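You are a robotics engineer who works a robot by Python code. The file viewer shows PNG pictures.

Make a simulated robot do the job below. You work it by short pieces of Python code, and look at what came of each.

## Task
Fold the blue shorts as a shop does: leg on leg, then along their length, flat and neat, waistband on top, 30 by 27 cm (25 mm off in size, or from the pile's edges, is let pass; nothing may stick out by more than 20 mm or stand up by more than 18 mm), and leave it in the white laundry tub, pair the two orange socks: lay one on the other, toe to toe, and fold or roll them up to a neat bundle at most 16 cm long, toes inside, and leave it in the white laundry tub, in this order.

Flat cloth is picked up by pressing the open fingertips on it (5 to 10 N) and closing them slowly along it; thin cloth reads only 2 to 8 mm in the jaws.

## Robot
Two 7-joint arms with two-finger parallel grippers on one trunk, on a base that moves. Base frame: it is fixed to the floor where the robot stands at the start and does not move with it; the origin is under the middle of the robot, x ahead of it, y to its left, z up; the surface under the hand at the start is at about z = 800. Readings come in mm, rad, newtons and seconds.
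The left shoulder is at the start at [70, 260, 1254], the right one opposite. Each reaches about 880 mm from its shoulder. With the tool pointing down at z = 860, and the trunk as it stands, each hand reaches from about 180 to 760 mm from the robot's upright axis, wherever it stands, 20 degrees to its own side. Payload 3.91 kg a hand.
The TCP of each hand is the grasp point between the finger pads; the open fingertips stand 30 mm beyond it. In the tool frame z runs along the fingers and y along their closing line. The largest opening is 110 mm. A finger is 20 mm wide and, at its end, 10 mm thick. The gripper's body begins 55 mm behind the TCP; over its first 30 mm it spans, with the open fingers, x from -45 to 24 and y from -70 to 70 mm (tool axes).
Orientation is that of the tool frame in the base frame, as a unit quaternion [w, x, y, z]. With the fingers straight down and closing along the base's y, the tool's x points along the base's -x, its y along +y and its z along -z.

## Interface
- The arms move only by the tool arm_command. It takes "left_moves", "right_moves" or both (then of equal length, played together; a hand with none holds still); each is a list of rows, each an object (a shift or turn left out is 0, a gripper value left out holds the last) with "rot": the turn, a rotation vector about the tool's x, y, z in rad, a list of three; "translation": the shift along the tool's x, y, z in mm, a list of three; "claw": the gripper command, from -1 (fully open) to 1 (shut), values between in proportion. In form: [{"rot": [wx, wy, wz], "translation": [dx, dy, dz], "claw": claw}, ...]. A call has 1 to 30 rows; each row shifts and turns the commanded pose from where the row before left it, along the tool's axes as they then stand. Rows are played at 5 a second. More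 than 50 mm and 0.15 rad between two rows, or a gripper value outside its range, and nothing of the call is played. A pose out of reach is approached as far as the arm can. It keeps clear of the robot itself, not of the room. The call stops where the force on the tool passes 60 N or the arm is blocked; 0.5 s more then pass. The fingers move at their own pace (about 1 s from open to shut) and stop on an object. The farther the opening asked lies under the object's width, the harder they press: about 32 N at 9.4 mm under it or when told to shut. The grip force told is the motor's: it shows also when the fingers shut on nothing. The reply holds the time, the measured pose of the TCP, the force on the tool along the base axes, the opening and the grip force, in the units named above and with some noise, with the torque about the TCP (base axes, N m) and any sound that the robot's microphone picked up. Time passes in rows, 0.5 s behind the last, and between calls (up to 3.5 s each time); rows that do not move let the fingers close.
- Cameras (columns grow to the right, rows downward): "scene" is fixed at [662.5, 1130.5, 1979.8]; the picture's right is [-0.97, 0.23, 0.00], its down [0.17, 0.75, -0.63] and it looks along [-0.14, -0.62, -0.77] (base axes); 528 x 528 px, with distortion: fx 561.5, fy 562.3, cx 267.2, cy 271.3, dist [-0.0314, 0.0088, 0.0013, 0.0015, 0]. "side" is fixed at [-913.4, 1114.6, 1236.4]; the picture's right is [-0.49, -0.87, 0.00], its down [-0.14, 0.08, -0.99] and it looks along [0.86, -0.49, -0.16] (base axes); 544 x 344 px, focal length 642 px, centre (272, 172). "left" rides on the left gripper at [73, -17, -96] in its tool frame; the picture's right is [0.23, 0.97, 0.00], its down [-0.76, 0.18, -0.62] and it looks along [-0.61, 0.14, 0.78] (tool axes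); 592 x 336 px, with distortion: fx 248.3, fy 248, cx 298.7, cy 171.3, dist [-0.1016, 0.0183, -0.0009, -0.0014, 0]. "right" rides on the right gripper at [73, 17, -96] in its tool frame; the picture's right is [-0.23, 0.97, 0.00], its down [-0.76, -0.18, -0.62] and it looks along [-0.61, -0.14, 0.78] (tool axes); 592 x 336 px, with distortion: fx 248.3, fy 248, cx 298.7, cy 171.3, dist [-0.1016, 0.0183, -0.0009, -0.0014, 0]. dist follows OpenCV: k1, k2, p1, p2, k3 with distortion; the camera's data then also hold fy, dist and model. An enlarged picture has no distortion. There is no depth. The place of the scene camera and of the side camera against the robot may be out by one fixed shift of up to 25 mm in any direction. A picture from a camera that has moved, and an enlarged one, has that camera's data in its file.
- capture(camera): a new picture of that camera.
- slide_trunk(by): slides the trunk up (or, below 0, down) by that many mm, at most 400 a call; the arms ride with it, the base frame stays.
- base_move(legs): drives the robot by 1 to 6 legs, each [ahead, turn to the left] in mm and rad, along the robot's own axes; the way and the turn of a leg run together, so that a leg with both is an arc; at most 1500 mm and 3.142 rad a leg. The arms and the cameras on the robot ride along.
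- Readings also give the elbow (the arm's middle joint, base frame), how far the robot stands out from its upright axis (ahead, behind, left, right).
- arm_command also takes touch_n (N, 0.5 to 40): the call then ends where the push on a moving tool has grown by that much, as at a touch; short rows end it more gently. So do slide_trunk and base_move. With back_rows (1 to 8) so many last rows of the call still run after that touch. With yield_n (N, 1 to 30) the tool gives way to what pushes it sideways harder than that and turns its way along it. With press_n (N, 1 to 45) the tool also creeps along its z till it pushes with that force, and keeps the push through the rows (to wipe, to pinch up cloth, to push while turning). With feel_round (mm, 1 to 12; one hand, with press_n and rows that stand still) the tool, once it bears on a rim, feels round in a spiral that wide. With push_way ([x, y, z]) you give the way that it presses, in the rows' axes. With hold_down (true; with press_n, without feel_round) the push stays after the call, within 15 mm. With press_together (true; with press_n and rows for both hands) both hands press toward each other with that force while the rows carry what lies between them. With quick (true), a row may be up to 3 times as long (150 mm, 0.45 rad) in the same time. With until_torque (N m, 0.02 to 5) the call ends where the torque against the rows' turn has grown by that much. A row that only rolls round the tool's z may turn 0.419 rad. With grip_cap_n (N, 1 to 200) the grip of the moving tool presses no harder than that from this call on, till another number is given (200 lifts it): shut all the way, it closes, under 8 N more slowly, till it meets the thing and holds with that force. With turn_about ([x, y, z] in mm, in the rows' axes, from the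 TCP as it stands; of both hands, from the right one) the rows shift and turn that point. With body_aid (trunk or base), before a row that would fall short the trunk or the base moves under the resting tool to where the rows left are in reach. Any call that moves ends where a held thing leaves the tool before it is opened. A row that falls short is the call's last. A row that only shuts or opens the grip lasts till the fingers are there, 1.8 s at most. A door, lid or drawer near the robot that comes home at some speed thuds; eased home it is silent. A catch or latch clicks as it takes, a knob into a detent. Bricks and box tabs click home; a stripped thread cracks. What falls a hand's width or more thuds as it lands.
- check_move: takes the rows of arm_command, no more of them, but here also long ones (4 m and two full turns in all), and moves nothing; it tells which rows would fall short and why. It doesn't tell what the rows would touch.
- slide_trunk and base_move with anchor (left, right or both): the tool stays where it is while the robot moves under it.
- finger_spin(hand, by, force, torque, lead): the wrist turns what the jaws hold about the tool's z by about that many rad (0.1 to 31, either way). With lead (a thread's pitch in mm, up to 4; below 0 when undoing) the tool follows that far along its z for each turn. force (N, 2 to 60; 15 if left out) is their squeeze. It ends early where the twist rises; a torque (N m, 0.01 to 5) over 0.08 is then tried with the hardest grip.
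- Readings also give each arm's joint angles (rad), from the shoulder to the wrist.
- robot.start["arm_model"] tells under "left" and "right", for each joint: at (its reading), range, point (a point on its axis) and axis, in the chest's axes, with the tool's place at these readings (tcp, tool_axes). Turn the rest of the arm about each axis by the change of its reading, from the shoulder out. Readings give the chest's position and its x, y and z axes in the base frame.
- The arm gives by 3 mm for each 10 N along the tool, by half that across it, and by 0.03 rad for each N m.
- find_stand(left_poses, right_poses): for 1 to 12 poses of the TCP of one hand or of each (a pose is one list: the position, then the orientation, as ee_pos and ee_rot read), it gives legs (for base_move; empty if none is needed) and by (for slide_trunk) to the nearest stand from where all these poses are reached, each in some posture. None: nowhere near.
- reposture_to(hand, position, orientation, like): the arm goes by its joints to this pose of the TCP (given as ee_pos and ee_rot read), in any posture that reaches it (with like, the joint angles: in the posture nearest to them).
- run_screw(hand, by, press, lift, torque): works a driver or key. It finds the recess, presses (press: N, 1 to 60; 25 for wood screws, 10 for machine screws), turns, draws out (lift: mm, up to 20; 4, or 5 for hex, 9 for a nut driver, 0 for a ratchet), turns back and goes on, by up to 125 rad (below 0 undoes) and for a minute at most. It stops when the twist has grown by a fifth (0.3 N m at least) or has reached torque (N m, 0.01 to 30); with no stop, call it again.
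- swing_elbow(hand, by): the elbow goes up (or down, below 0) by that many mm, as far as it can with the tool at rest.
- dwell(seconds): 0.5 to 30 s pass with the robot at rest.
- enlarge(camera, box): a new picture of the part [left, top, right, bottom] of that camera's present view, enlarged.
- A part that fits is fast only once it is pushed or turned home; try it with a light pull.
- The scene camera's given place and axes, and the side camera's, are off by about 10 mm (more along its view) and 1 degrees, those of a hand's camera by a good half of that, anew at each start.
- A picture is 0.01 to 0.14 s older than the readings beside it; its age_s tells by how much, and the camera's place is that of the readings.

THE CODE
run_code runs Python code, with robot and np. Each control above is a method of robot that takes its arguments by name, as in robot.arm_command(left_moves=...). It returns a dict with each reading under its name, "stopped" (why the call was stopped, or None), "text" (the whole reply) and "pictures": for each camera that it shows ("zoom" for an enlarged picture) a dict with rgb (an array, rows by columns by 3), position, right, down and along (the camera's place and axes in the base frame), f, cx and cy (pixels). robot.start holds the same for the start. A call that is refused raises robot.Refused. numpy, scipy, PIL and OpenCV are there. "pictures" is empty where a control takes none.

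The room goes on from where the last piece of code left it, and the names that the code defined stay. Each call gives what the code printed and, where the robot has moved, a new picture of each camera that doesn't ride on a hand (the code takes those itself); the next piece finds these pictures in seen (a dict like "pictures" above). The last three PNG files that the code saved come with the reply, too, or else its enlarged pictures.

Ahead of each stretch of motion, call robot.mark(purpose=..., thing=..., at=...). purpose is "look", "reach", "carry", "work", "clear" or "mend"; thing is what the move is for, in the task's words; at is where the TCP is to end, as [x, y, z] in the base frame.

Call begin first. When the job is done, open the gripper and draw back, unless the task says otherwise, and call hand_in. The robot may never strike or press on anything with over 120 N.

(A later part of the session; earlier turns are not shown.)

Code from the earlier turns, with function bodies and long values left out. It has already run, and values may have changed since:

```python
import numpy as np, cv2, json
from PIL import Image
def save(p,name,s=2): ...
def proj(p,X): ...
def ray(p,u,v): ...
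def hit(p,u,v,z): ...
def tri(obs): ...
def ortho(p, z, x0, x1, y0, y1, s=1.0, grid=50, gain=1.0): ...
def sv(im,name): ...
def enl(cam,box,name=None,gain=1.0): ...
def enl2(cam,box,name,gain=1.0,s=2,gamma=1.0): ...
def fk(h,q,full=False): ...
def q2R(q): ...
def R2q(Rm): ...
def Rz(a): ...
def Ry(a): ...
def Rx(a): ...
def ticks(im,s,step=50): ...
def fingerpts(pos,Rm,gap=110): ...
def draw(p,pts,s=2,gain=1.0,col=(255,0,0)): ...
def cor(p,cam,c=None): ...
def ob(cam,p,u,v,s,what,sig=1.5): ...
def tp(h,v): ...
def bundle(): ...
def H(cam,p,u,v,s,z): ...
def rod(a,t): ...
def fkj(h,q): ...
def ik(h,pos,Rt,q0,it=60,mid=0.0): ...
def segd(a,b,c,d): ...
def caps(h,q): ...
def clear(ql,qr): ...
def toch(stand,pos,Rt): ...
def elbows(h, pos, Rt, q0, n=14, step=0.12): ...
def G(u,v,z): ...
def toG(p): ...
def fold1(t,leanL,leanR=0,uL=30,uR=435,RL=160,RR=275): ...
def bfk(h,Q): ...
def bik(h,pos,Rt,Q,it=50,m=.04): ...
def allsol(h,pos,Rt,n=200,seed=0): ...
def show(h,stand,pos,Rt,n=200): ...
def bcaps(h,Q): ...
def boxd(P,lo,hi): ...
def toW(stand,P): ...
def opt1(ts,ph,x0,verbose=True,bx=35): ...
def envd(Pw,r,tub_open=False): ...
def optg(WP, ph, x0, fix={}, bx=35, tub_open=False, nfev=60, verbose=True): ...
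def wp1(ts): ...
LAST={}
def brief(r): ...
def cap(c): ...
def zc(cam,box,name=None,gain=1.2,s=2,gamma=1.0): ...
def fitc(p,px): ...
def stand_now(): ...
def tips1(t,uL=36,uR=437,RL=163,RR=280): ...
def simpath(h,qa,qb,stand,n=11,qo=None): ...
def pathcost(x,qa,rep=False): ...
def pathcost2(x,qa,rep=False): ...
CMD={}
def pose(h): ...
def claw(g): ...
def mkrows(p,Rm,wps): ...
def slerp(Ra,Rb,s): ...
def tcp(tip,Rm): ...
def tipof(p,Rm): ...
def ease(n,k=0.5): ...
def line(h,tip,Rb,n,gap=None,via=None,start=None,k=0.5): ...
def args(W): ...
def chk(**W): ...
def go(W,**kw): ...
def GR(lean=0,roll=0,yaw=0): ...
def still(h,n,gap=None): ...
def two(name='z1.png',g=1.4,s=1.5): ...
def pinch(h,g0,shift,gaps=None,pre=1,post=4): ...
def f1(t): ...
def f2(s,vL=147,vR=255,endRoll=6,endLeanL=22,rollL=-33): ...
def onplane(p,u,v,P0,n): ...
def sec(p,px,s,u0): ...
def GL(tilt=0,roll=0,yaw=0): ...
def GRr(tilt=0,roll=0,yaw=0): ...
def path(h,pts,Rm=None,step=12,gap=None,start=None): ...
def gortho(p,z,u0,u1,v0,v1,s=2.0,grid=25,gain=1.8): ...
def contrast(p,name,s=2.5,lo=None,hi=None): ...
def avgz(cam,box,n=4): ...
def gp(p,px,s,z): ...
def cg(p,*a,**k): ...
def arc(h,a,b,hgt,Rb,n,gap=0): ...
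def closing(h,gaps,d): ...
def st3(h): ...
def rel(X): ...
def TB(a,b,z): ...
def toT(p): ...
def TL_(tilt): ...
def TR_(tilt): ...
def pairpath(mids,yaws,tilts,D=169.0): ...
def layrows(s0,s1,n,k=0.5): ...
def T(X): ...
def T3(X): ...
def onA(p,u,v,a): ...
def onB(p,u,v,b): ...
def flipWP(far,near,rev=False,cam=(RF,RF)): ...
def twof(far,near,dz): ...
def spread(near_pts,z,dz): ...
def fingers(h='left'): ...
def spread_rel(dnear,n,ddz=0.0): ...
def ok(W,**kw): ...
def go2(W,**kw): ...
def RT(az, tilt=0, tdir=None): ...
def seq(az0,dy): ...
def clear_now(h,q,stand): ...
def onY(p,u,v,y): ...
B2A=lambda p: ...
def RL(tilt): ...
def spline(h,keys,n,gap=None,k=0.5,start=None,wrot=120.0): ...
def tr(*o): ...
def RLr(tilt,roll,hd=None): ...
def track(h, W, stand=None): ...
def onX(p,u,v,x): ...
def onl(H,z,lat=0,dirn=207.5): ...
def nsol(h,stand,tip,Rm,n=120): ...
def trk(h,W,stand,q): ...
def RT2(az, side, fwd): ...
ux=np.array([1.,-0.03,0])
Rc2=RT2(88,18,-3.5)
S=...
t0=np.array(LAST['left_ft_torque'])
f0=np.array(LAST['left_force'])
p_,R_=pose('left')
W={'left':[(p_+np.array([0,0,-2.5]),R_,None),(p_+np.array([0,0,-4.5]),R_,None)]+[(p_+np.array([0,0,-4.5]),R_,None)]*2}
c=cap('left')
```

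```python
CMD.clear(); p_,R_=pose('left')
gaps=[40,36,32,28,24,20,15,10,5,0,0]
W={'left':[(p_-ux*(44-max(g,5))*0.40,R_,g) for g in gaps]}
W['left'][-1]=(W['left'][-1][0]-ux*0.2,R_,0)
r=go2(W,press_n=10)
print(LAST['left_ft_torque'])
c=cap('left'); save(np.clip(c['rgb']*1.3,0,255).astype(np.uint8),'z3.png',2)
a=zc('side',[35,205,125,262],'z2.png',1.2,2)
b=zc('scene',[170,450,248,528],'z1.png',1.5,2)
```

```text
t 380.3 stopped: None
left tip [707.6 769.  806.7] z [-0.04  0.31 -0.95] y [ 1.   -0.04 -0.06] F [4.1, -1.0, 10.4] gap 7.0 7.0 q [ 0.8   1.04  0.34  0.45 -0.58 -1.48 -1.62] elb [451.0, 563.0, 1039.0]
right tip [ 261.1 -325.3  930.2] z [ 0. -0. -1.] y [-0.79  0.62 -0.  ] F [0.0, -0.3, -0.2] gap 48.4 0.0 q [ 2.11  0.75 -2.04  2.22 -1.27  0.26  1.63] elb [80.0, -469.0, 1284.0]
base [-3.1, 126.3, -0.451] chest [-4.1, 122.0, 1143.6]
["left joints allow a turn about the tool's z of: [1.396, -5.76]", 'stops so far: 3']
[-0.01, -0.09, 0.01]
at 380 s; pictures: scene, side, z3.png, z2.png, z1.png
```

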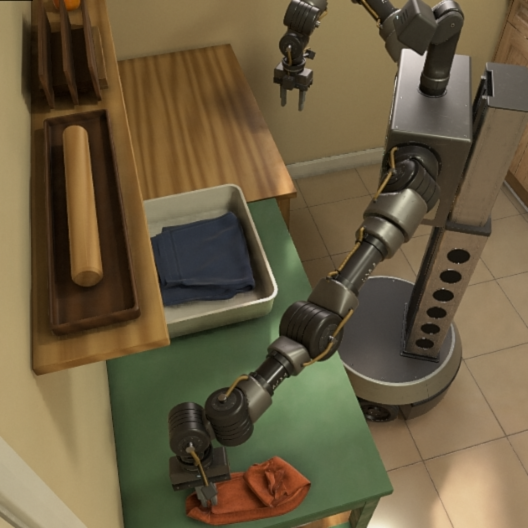

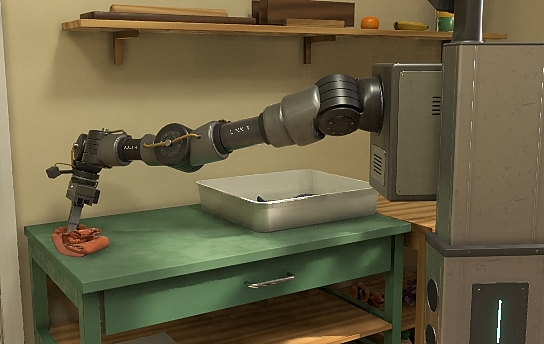

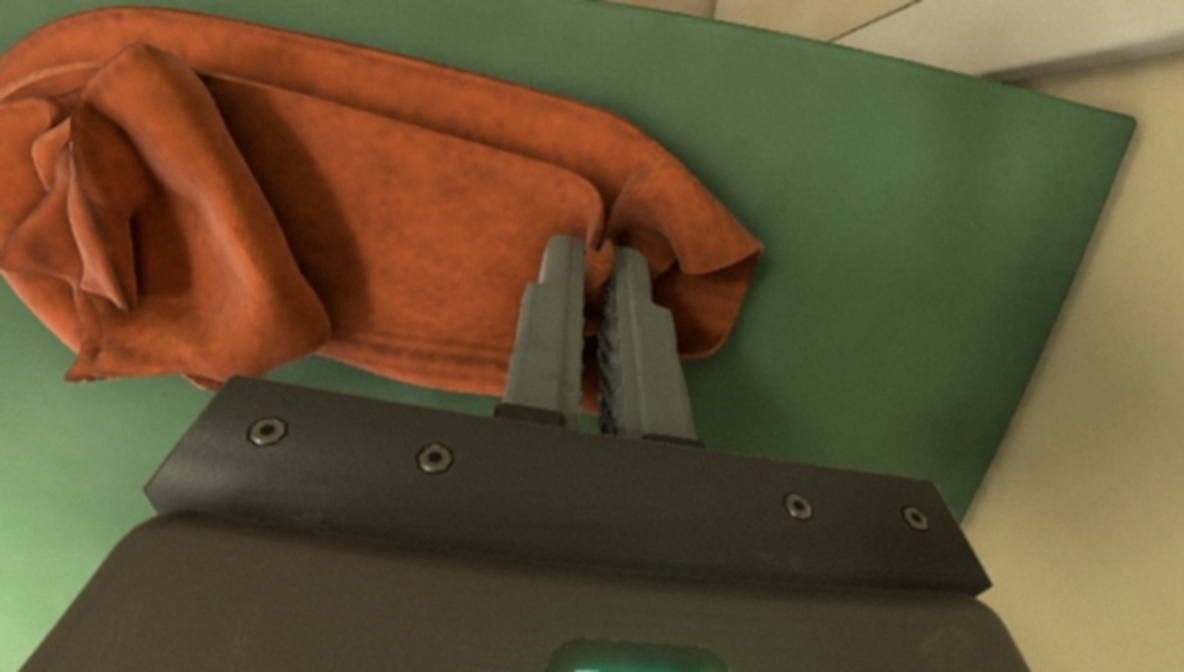

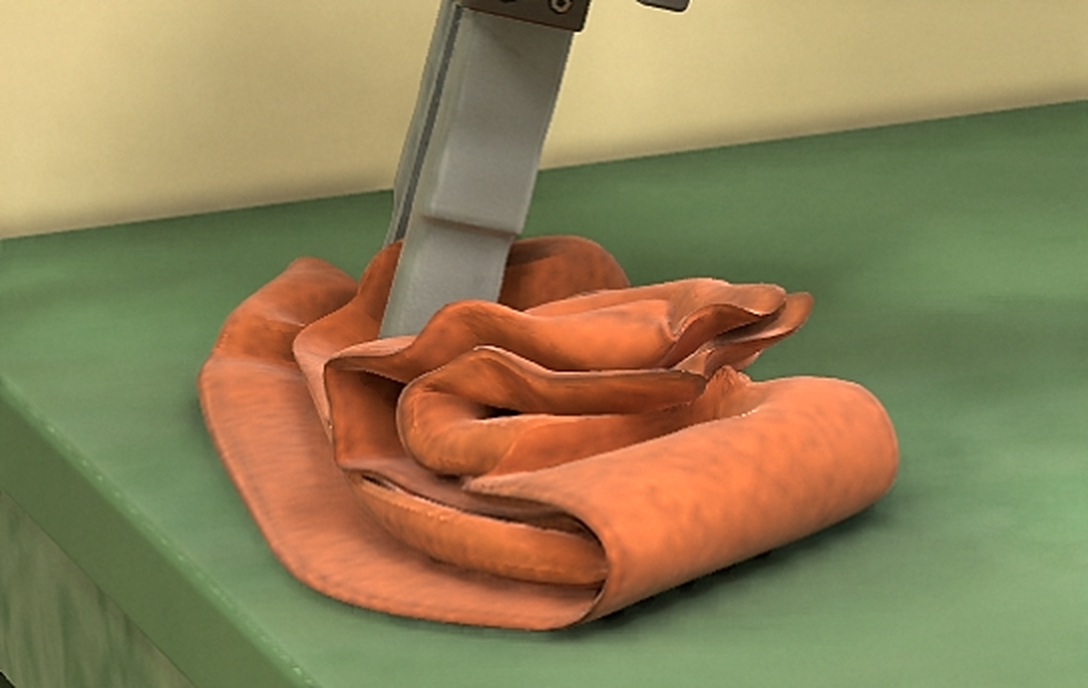

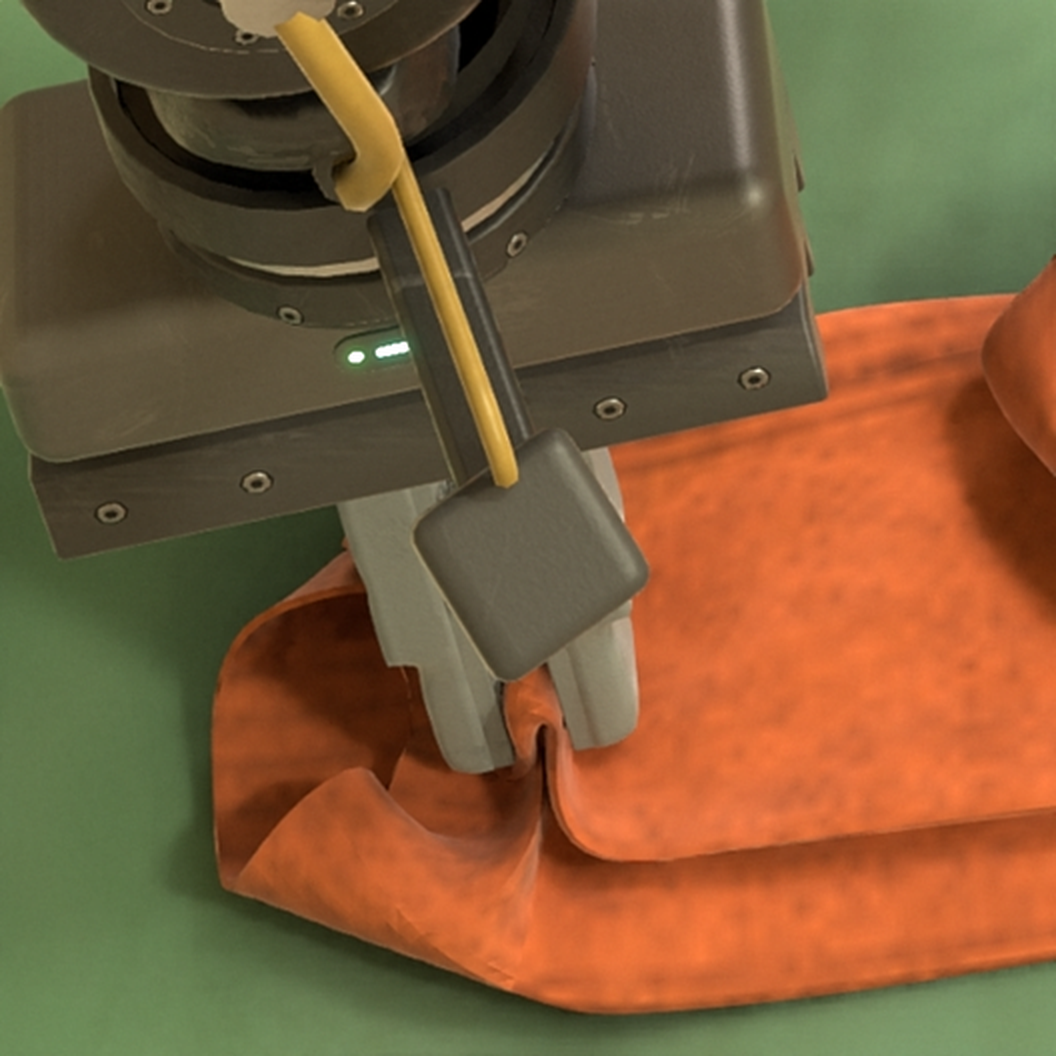

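```python
robot.mark(purpose='work',thing='orange socks: fold the cuffs over the toes',at=[545,747,888])
CMD.clear(); p_,R_=pose('left')
W={'left':[(p_+np.array([0,0,1.5]),R_,0)]}
W['left']+=spline('left',[((703,768,832),RT2(89,16,2)),((686,767,862),RT2(92,12,9)),((668,766,878),RT2(95,10,14))],8,gap=0,k=0.4,start=W['left'][0][:2])
r=go2(W)
c=cap('left'); save(np.clip(c['rgb']*1.3,0,255).astype(np.uint8),'z3.png',2)
a=zc('side',[25,185,145,262],'z2.png',1.2,2)
b=zc('scene',[180,410,298,528],'z1.png',1.4,2)
```

```text
t 382.8 stopped: None
left tip [666.6 767.  872.7] z [ 0.21  0.19 -0.96] y [0.97 0.09 0.23] F [-0.2, -0.1, 0.0] gap 6.2 4.2 q [ 0.66  0.92  1.21  0.95 -1.23 -1.9  -1.25] elb [432.0, 557.0, 988.0]
right tip [ 261.8 -324.3  930.7] z [ 0. -0. -1.] y [-0.79  0.62 -0.  ] F [-0.5, -0.2, 0.0] gap 48.4 0.1 q [ 2.12  0.75 -2.04  2.22 -1.27  0.26  1.63] elb [80.0, -468.0, 1284.0]
base [-3.1, 126.3, -0.449] chest [-3.4, 123.3, 1143.0]
left OFF by 5.4
["left joints allow a turn about the tool's z of: [1.92, -1.047]", 'stops so far: 3']
at 383 s; pictures: scene, side, z3.png, z2.png, z1.png
```

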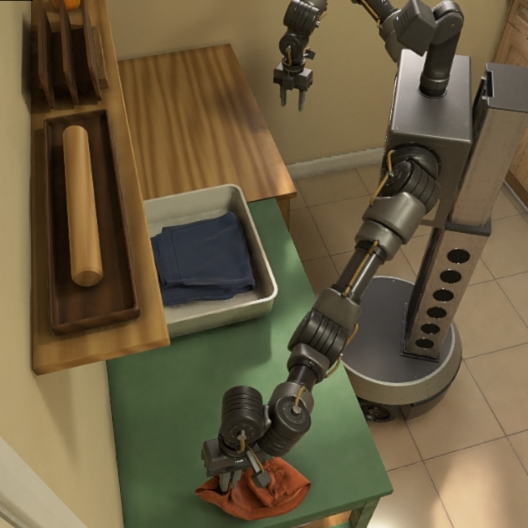

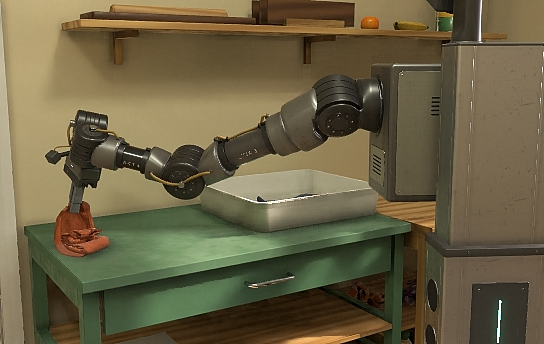

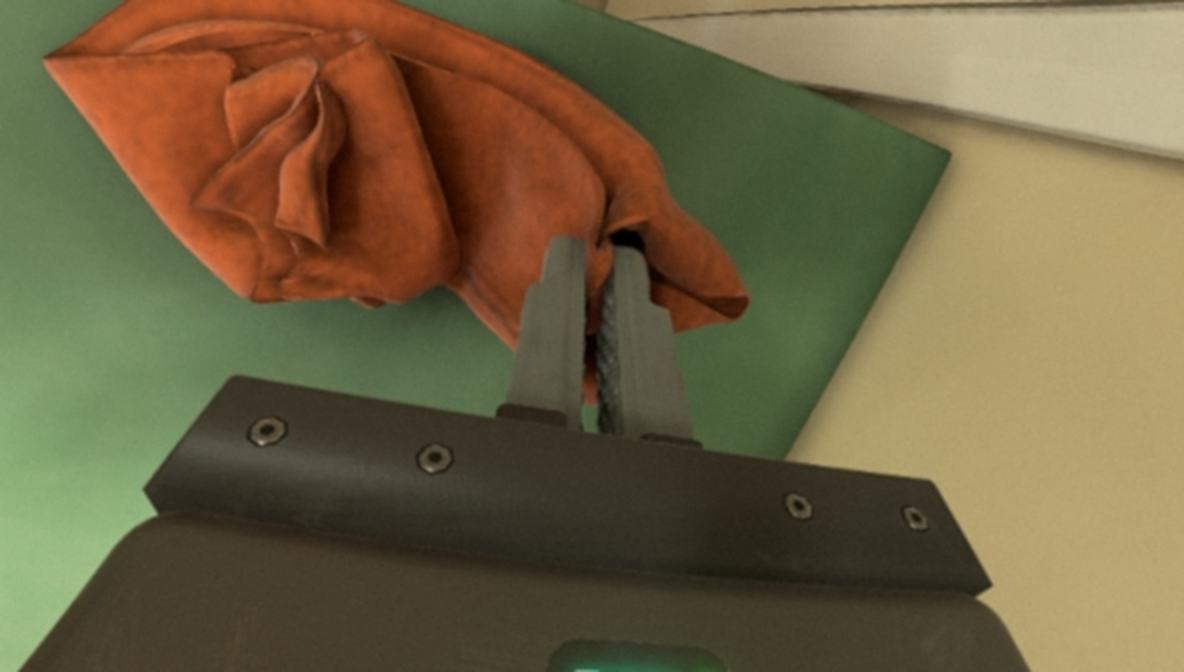

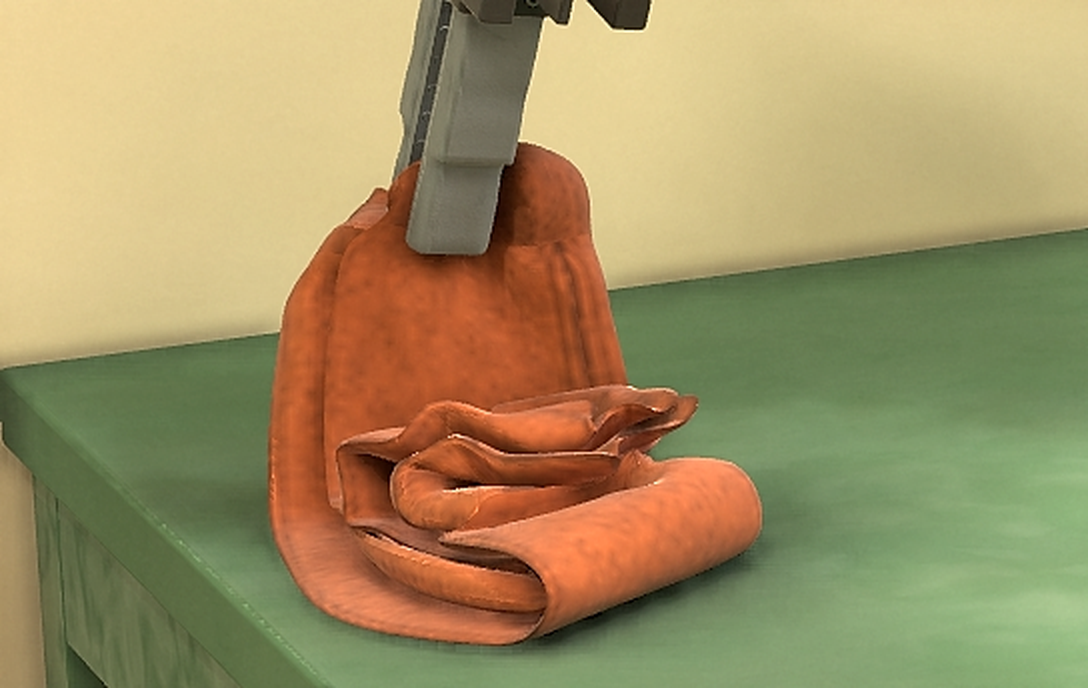

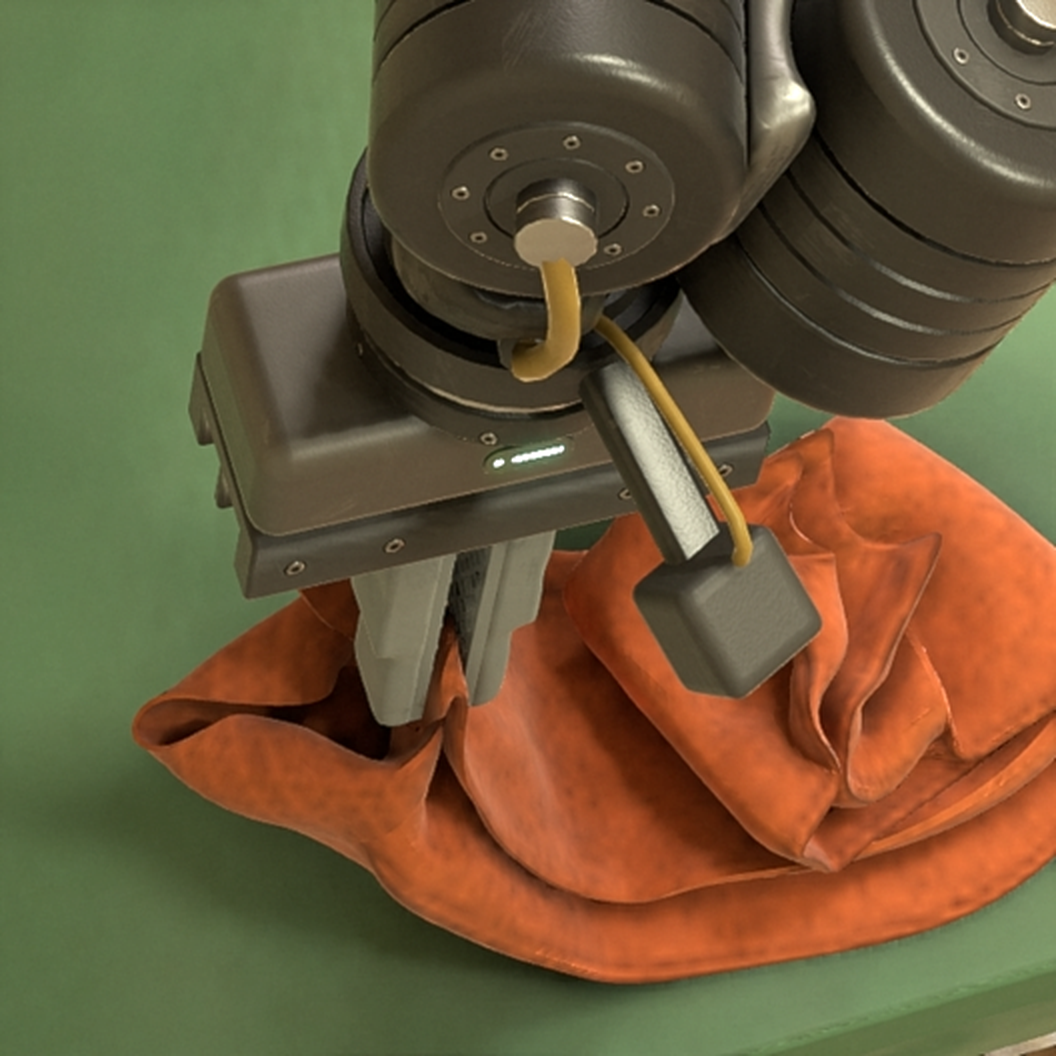

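```python
r=brief(robot.slide_trunk(by=190,anchor='left')); CMD.clear()
assert not r['stopped']
keys=[((636,765,886),RT2(98,7,19)),((600,760,884),RT2(101,3,25)),((570,754,868),RT2(104,0,30))]
W={'left':spline('left',keys,10,gap=0,k=0.4)}
r=go2(W)
c=cap('left'); save(np.clip(c['rgb']*1.3,0,255).astype(np.uint8),'z3.png',2)
a=zc('side',[25,185,145,262],'z2.png',1.2,2)
b=zc('scene',[205,410,323,528],'z1.png',1.4,2)
```

```text
t 386.1 stopped: None
left tip [666.8 767.  871.9] z [ 0.22  0.19 -0.96] y [0.97 0.09 0.23] F [-0.3, 0.0, 0.3] gap 6.2 4.3 q [ 0.25  0.88  0.89  0.71 -0.77 -1.18 -1.34] elb [370.0, 574.0, 1124.0]
right tip [ 261.3 -324.8 1119.8] z [ 0. -0. -1.] y [-0.79  0.62 -0.  ] F [-0.1, -0.3, -0.4] gap 48.4 0.1 q [ 2.11  0.75 -2.04  2.22 -1.27  0.26  1.63] elb [80.0, -469.0, 1473.0]
base [-3.1, 126.3, -0.449] chest [-3.5, 123.3, 1333.2]
t 389.0 stopped: None
left tip [569.6 754.6 869.4] z [ 0.48  0.12 -0.87] y [0.84 0.21 0.5 ] F [-0.1, 0.4, 0.2] gap 6.2 4.0 q [ 0.02  0.58  1.52  1.22 -1.24 -1.16 -1.12] elb [278.0, 534.1, 1033.0]
right tip [ 261.5 -324.6 1120.4] z [ 0. -0. -1.] y [-0.79  0.62 -0.  ] F [-0.1, -0.1, -0.2] gap 48.4 0.0 q [ 2.11  0.75 -2.04  2.22 -1.27  0.26  1.63] elb [80.0, -469.0, 1473.0]
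base [-3.1, 126.3, -0.451] chest [-3.5, 123.3, 1333.1]
["left joints allow a turn about the tool's z of: [3.142, -6.283]", 'stops so far: 3']
at 389 s; pictures: scene, side, z3.png, z2.png, z1.png
```

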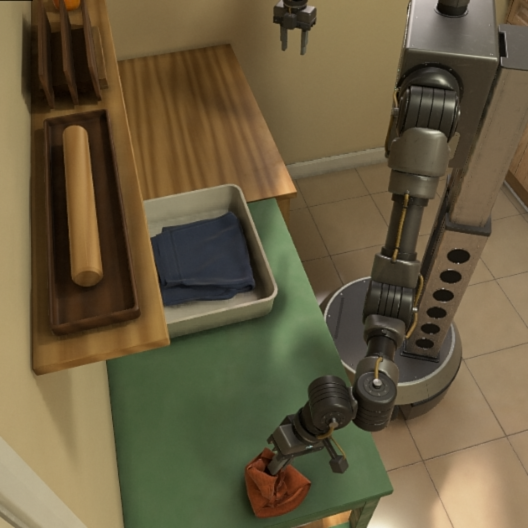

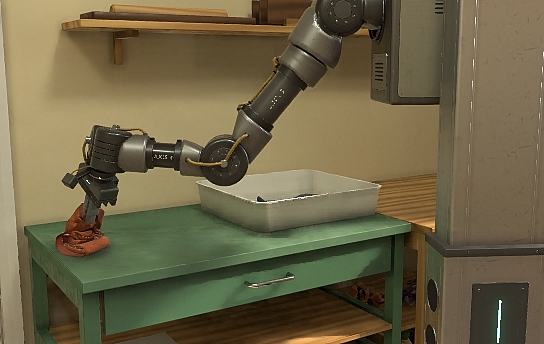

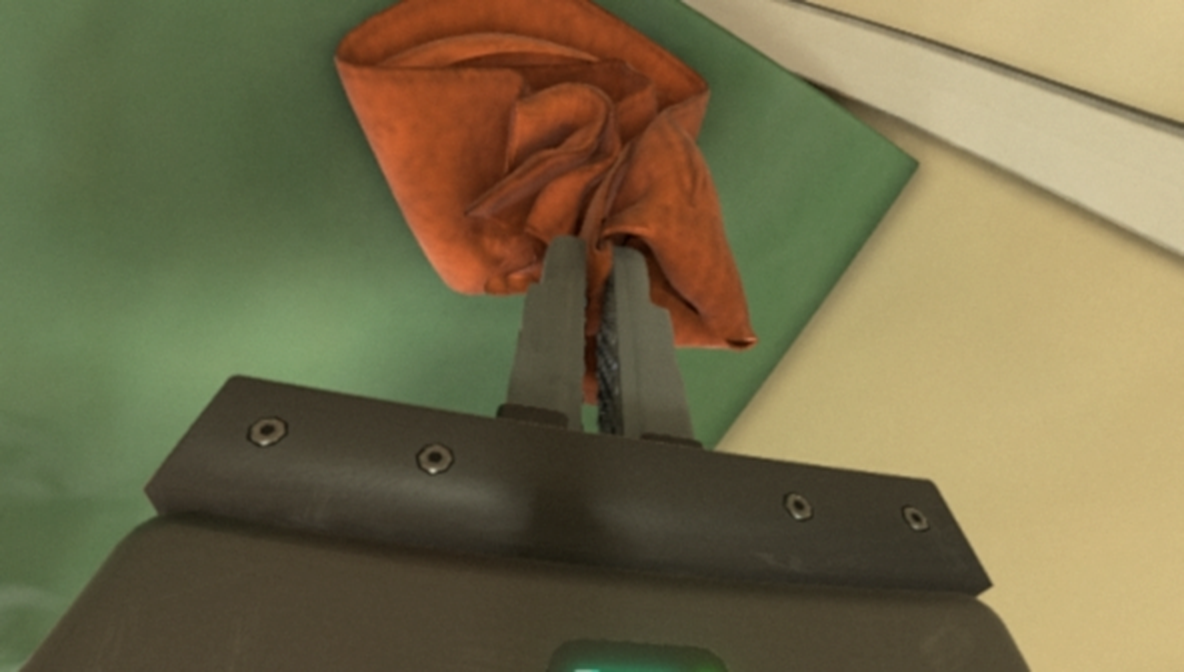

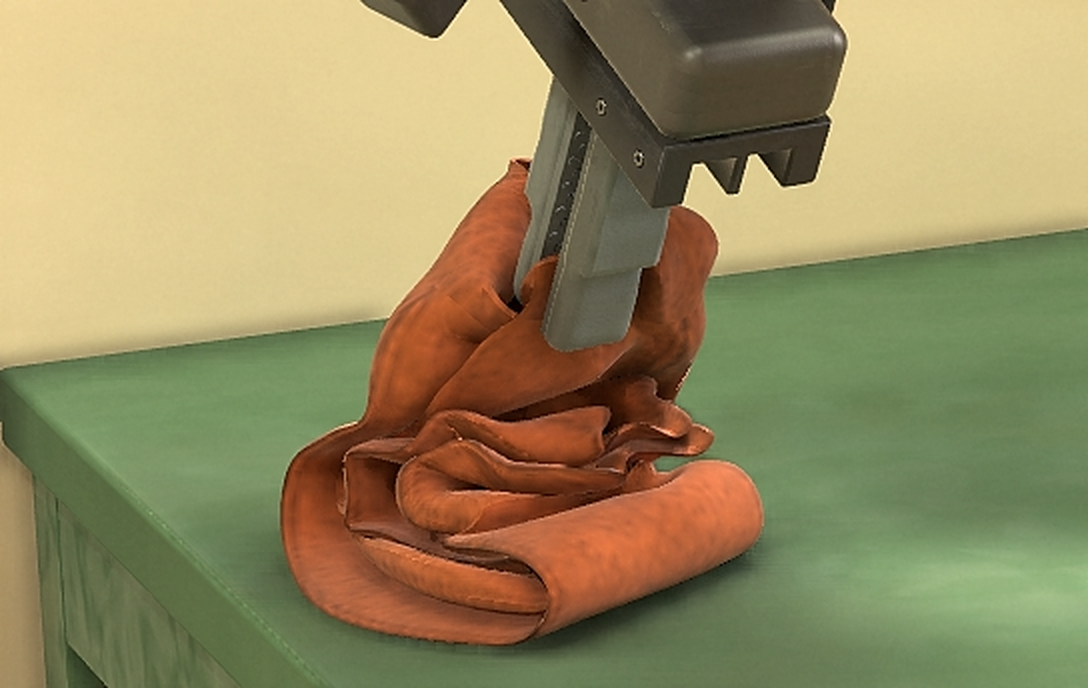

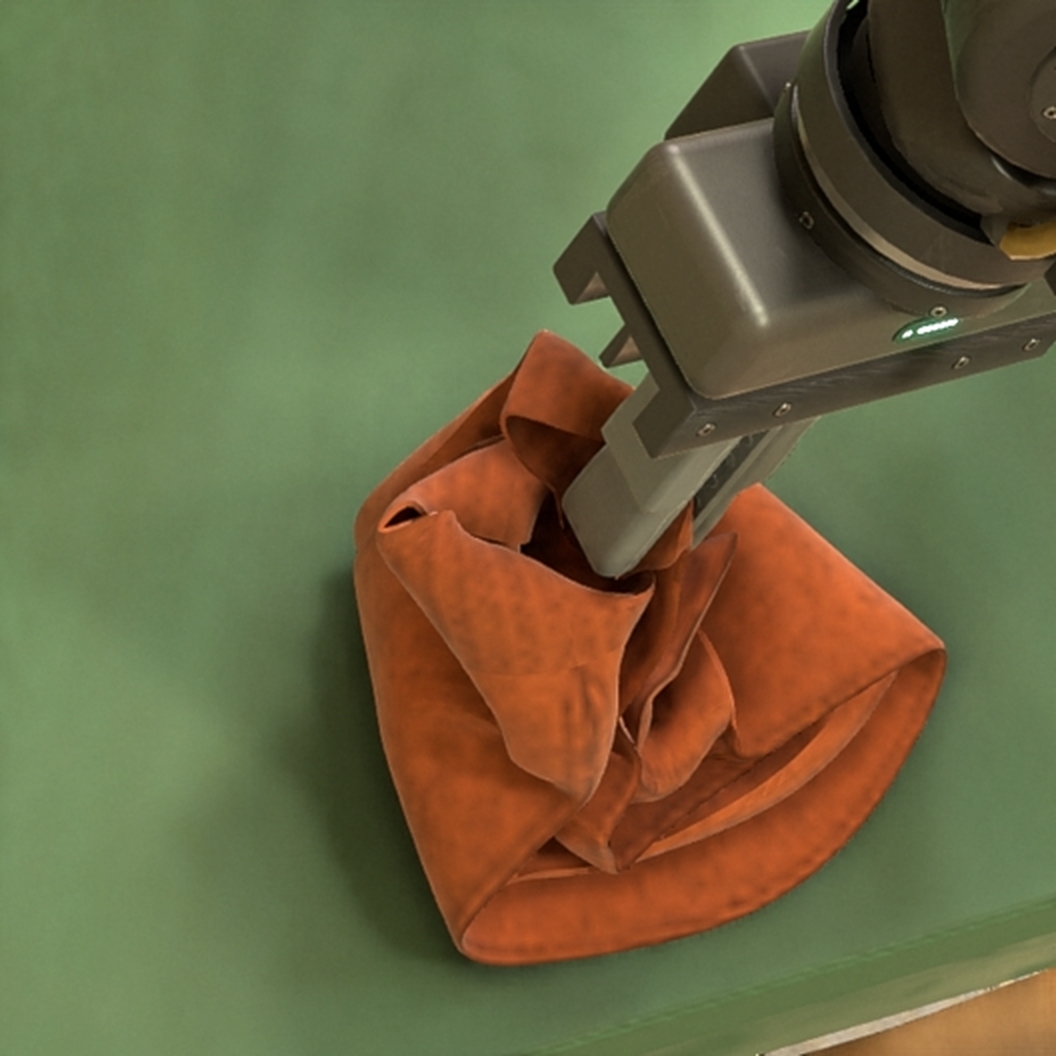

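```python
u195=np.array([np.cos(np.radians(193)),np.sin(np.radians(193)),0]); p0=np.array([561,755,0.])
W1=line('left',(561,755,855),RT2(103,0,2),6,gap=0,k=0.4)
S=[(0,854,0,13),(1,853,-2,20),(6,852,-5,24),(14,851,-8,26),(23,850,-10,26),(32,849,-10,26),(41,848,-10,26),(50,847,-10,26),(58,846,-10,26)]
W={'left':W1+[(tcp(p0+u195*s+[0,0,z],RT2(103,0,f)),RT2(103,0,f),g) for s,z,f,g in S]}
r=go2(W)
c=cap('left'); save(np.clip(c['rgb']*1.3,0,255).astype(np.uint8),'z3.png',2)
a=zc('side',[25,185,145,262],'z2.png',1.2,2)
b=zc('scene',[215,420,323,528],'z1.png',1.4,2)
```

```text
t 392.8 stopped: None
left tip [504.3 741.7 847.5] z [-0.17 -0.04 -0.98] y [ 0.96  0.22 -0.18] F [-0.3, 0.2, 0.2] gap 24.2 0.0 q [ 0.2   0.82  1.43  0.68 -1.27 -1.8  -1.09] elb [345.0, 574.0, 1102.0]
right tip [ 261.5 -324.6 1120.3] z [ 0. -0. -1.] y [-0.79  0.62 -0.  ] F [-0.3, -0.1, -0.5] gap 48.4 0.1 q [ 2.11  0.75 -2.04  2.22 -1.27  0.26  1.63] elb [80.0, -469.0, 1473.0]
base [-3.1, 126.3, -0.451] chest [-3.5, 123.2, 1333.3]
["left joints allow a turn about the tool's z of: [2.094, -0.873]", 'stops so far: 3']
at 396 s; pictures: scene, side, z3.png, z2.png, z1.png
```

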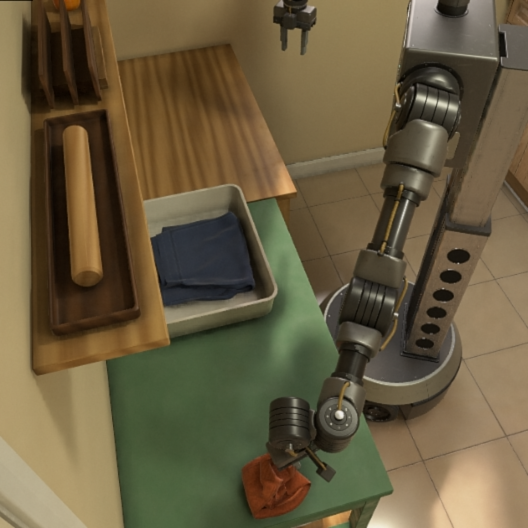

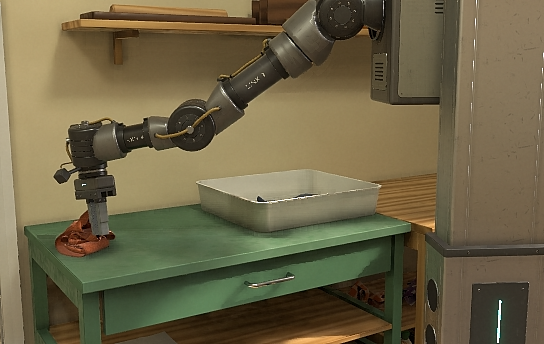

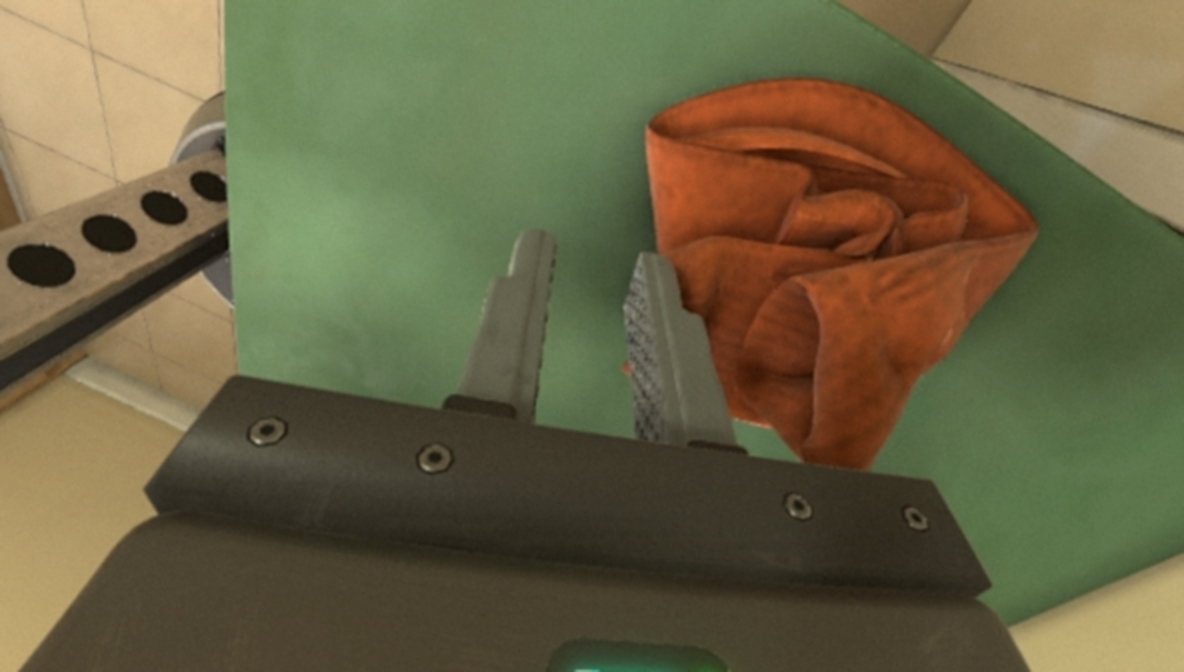

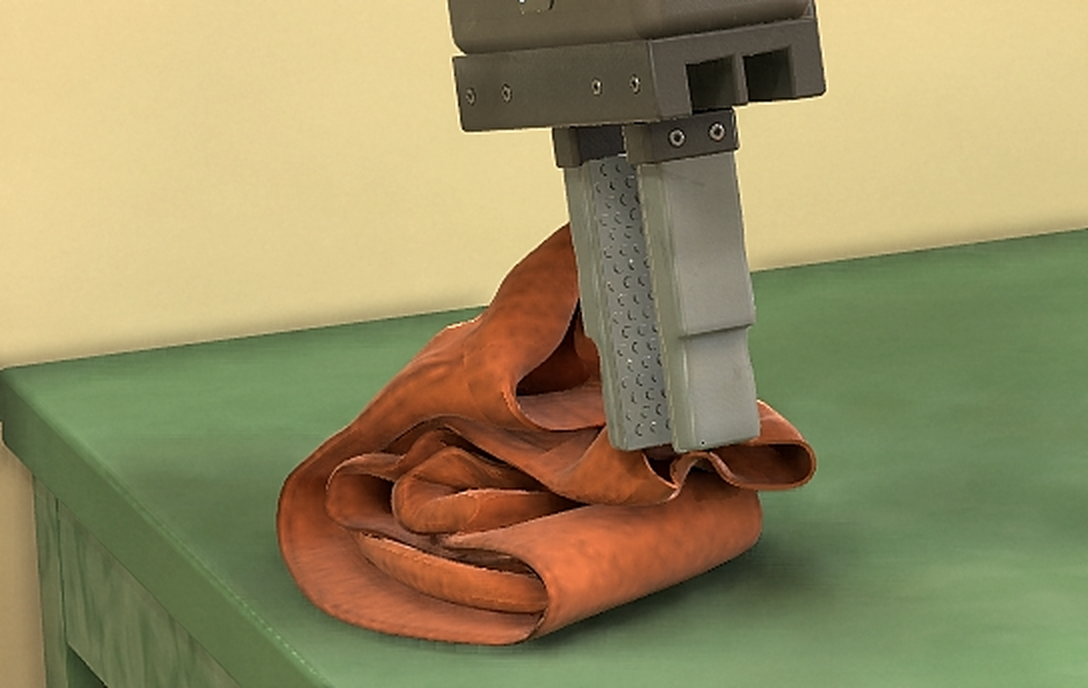

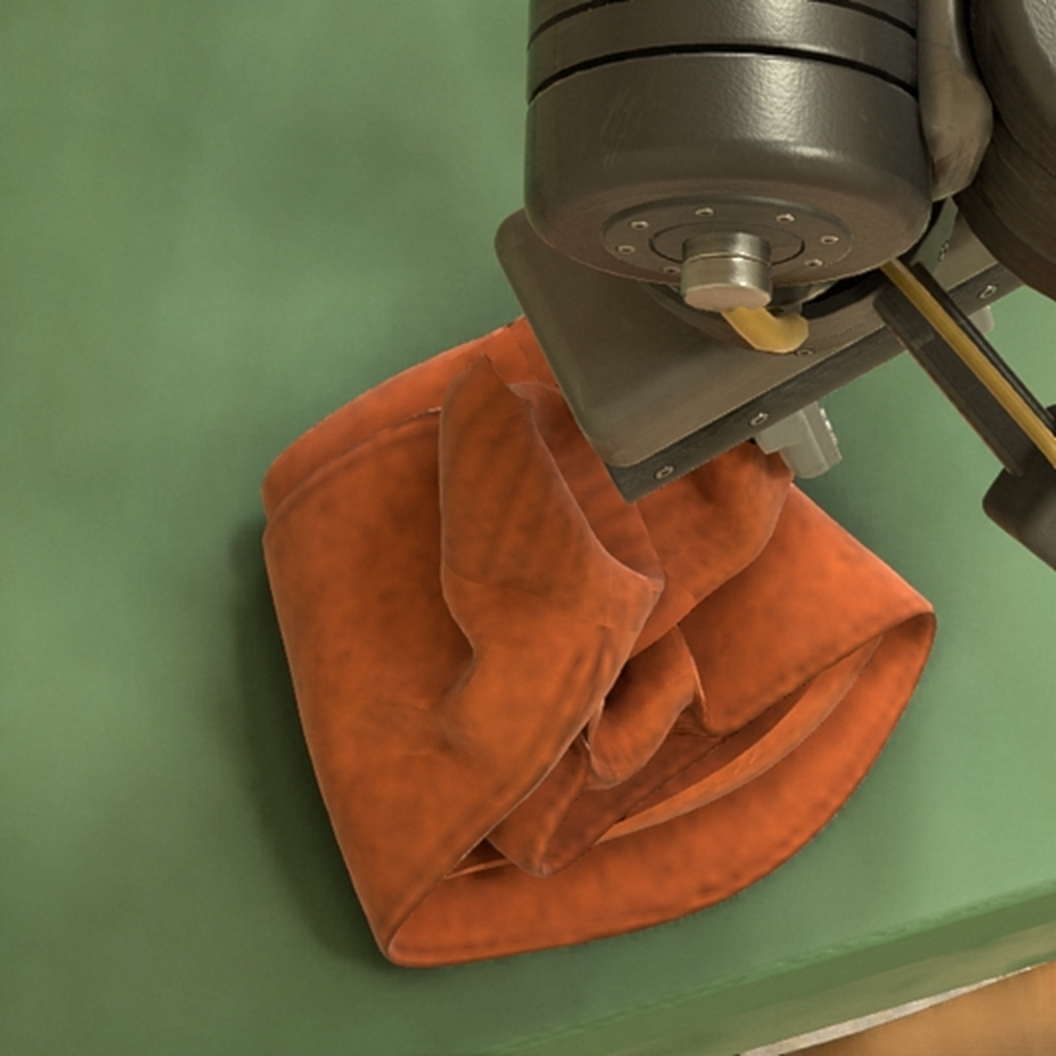

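```python
im=ortho(b,835,470,680,660,850,4.0,20,1.4); Image.fromarray(im).save('z1.png')
im=ortho(c,835,470,680,660,850,4.0,20,1.5); Image.fromarray(im).save('z2.png')
print('A mouth peak',tr((b,485,358),(a,575,222)))
print('A mouth outer corner',tr((b,662,590),(c,805,280),(a,512,405)))
print('fold2 outer',tr((b,388,945),(c,1036,230),(a,278,520)))
print('fold2 inner',hit(b,262/2,490/2,820))
print('fold1 outer',tr((b,935,615),(c,647,127)))
print('B cuff outer',tr((b,790,480),(c,665,250),(a,675,495)))
print('B cuff inner', onX(a,815/2,465/2,540), onX(a,815/2,465/2,550))
```

```text
A mouth peak (array([586., 738., 891.]), [6.3, 6.3])
A mouth outer corner (array([557., 771., 849.]), [0.1, 1.6, 1.5])
fold2 outer (array([626., 816., 810.]), [1.7, 2.5, 1.9])
fold2 inner [632.02907773 721.93104283 820.        ]
fold1 outer (array([498., 777., 812.]), [0.7, 0.7])
B cuff outer (array([522., 744., 827.]), [2.6, 4.9, 7.5])
B cuff inner [540.         695.78564025 827.53824996] [550.         692.96838508 824.77470576]
at 396 s; pictures: z1.png, z2.png
```

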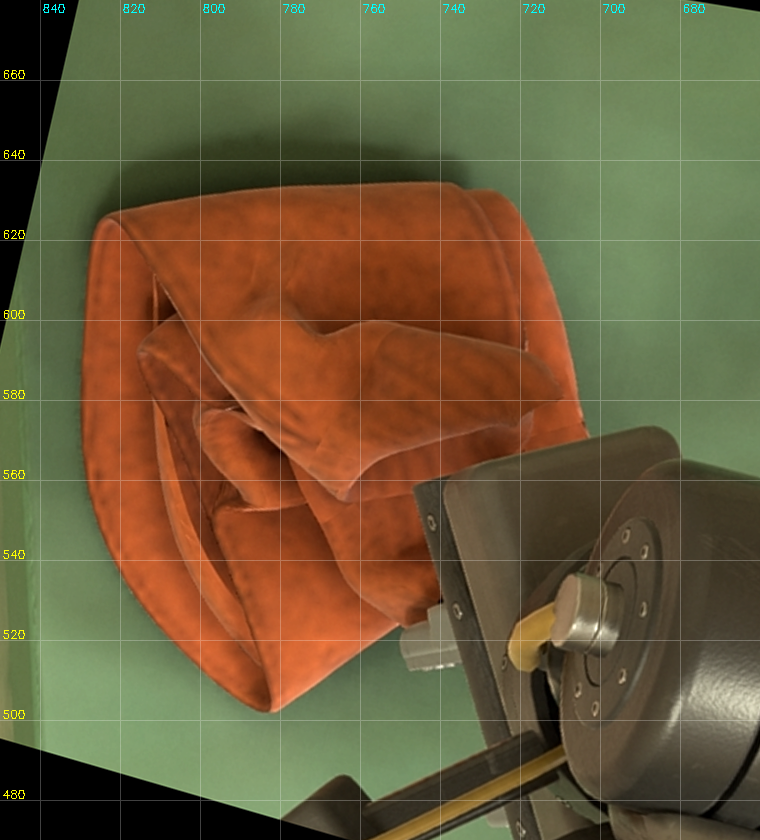

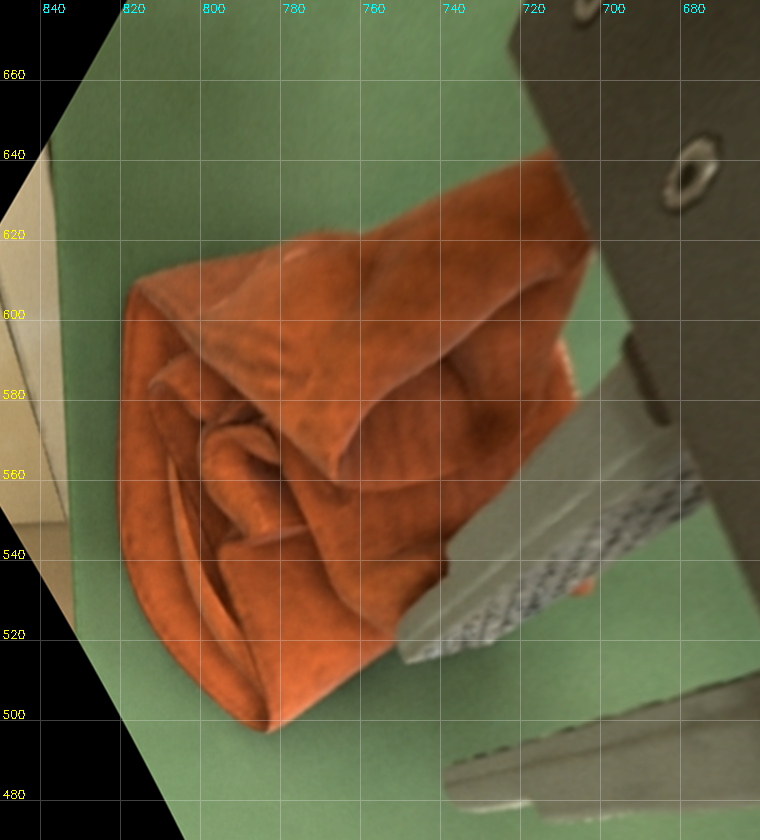

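```python
robot.mark(purpose='work',thing='orange sock bundle: smooth the outer cuff down',at=[550,746,881])
W1=spline('left',[((512,743,888),RT2(92,0,-4)),((560,746,912),RT(55)),((612,748,903),RT(22)),((619,748,876),RT(15))],16,gap=12,k=0.5)
W2=spline('left',[((600,747,862),RT(15)),((575,747,853),RT(15)),((552,748,850),RT(15))],9,gap=12,k=0.3,start=W1[-1][:2])
W={'left':W1+W2}
chk(**W)
r=go2(W)
c=cap('left'); save(np.clip(c['rgb']*1.5,0,255).astype(np.uint8),'z3.png',2)
a=zc('side',[25,185,145,262],'z2.png',1.2,2)
b=zc('scene',[215,420,323,528],'z1.png',1.4,2)
```

```text
left_moves 25 max step 13.5 0.16
every row is in reach
Traceback (most recent call last):
  File "code190", line 7, in <module>
    r=go2(W)
  File "code110", line 11, in go2
    return go(W,**kw)
  File "code30", line 40, in go
    r=brief(robot.arm_command(**args(W),**kw))
            ~~~~~~~~~~~~~~~~~^^^^^^^^^^^^^^^^
Refused: row 8 steps farther than a row can; nothing moved
at 397 s; pictures: scene, side
```

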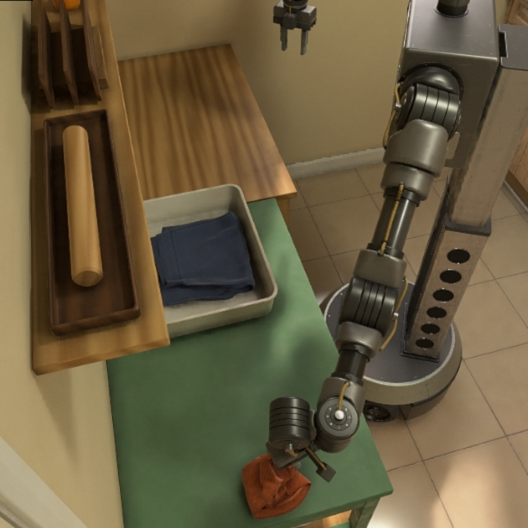

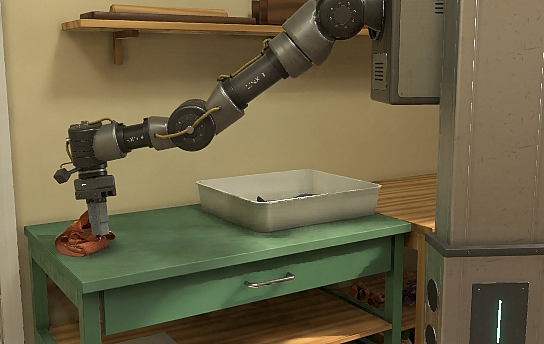

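```python
W1=spline('left',[((512,743,888),RT2(92,0,-4)),((560,746,912),RT(55)),((612,748,903),RT(22)),((619,748,876),RT(15))],18,gap=12,k=0.4)
W2=spline('left',[((600,747,862),RT(15)),((575,747,853),RT(15)),((552,748,850),RT(15))],9,gap=12,k=0.3,start=W1[-1][:2])
W={'left':W1+W2}
chk(**W)
r=go2(W)
c=cap('left'); save(np.clip(c['rgb']*1.5,0,255).astype(np.uint8),'z3.png',2)
a=zc('side',[25,185,145,262],'z2.png',1.2,2)
b=zc('scene',[215,420,323,528],'z1.png',1.4,2)
```

```text
left_moves 27 max step 11.8 0.137
every row is in reach
t 408.1 stopped: None
left tip [551.6 748.6 851.1] z [-0.  0. -1.] y [ 0.26 -0.97 -0.  ] F [0.2, -0.2, 0.4] gap 12.5 0.0 q [ 0.15  0.87  1.26  0.67 -1.27 -1.48 -2.54] elb [343.0, 587.0, 1115.0]
right tip [ 261.4 -324.5 1120.5] z [ 0. -0. -1.] y [-0.79  0.62 -0.  ] F [-0.2, 0.1, -0.2] gap 48.4 0.2 q [ 2.11  0.75 -2.04  2.22 -1.27  0.26  1.63] elb [80.0, -469.0, 1473.0]
base [-3.1, 126.3, -0.451] chest [-3.7, 123.3, 1333.1]
["left joints allow a turn about the tool's z of: [1.396, -6.283]", 'stops so far: 3']
at 408 s; pictures: scene, side, z3.png, z2.png, z1.png
```

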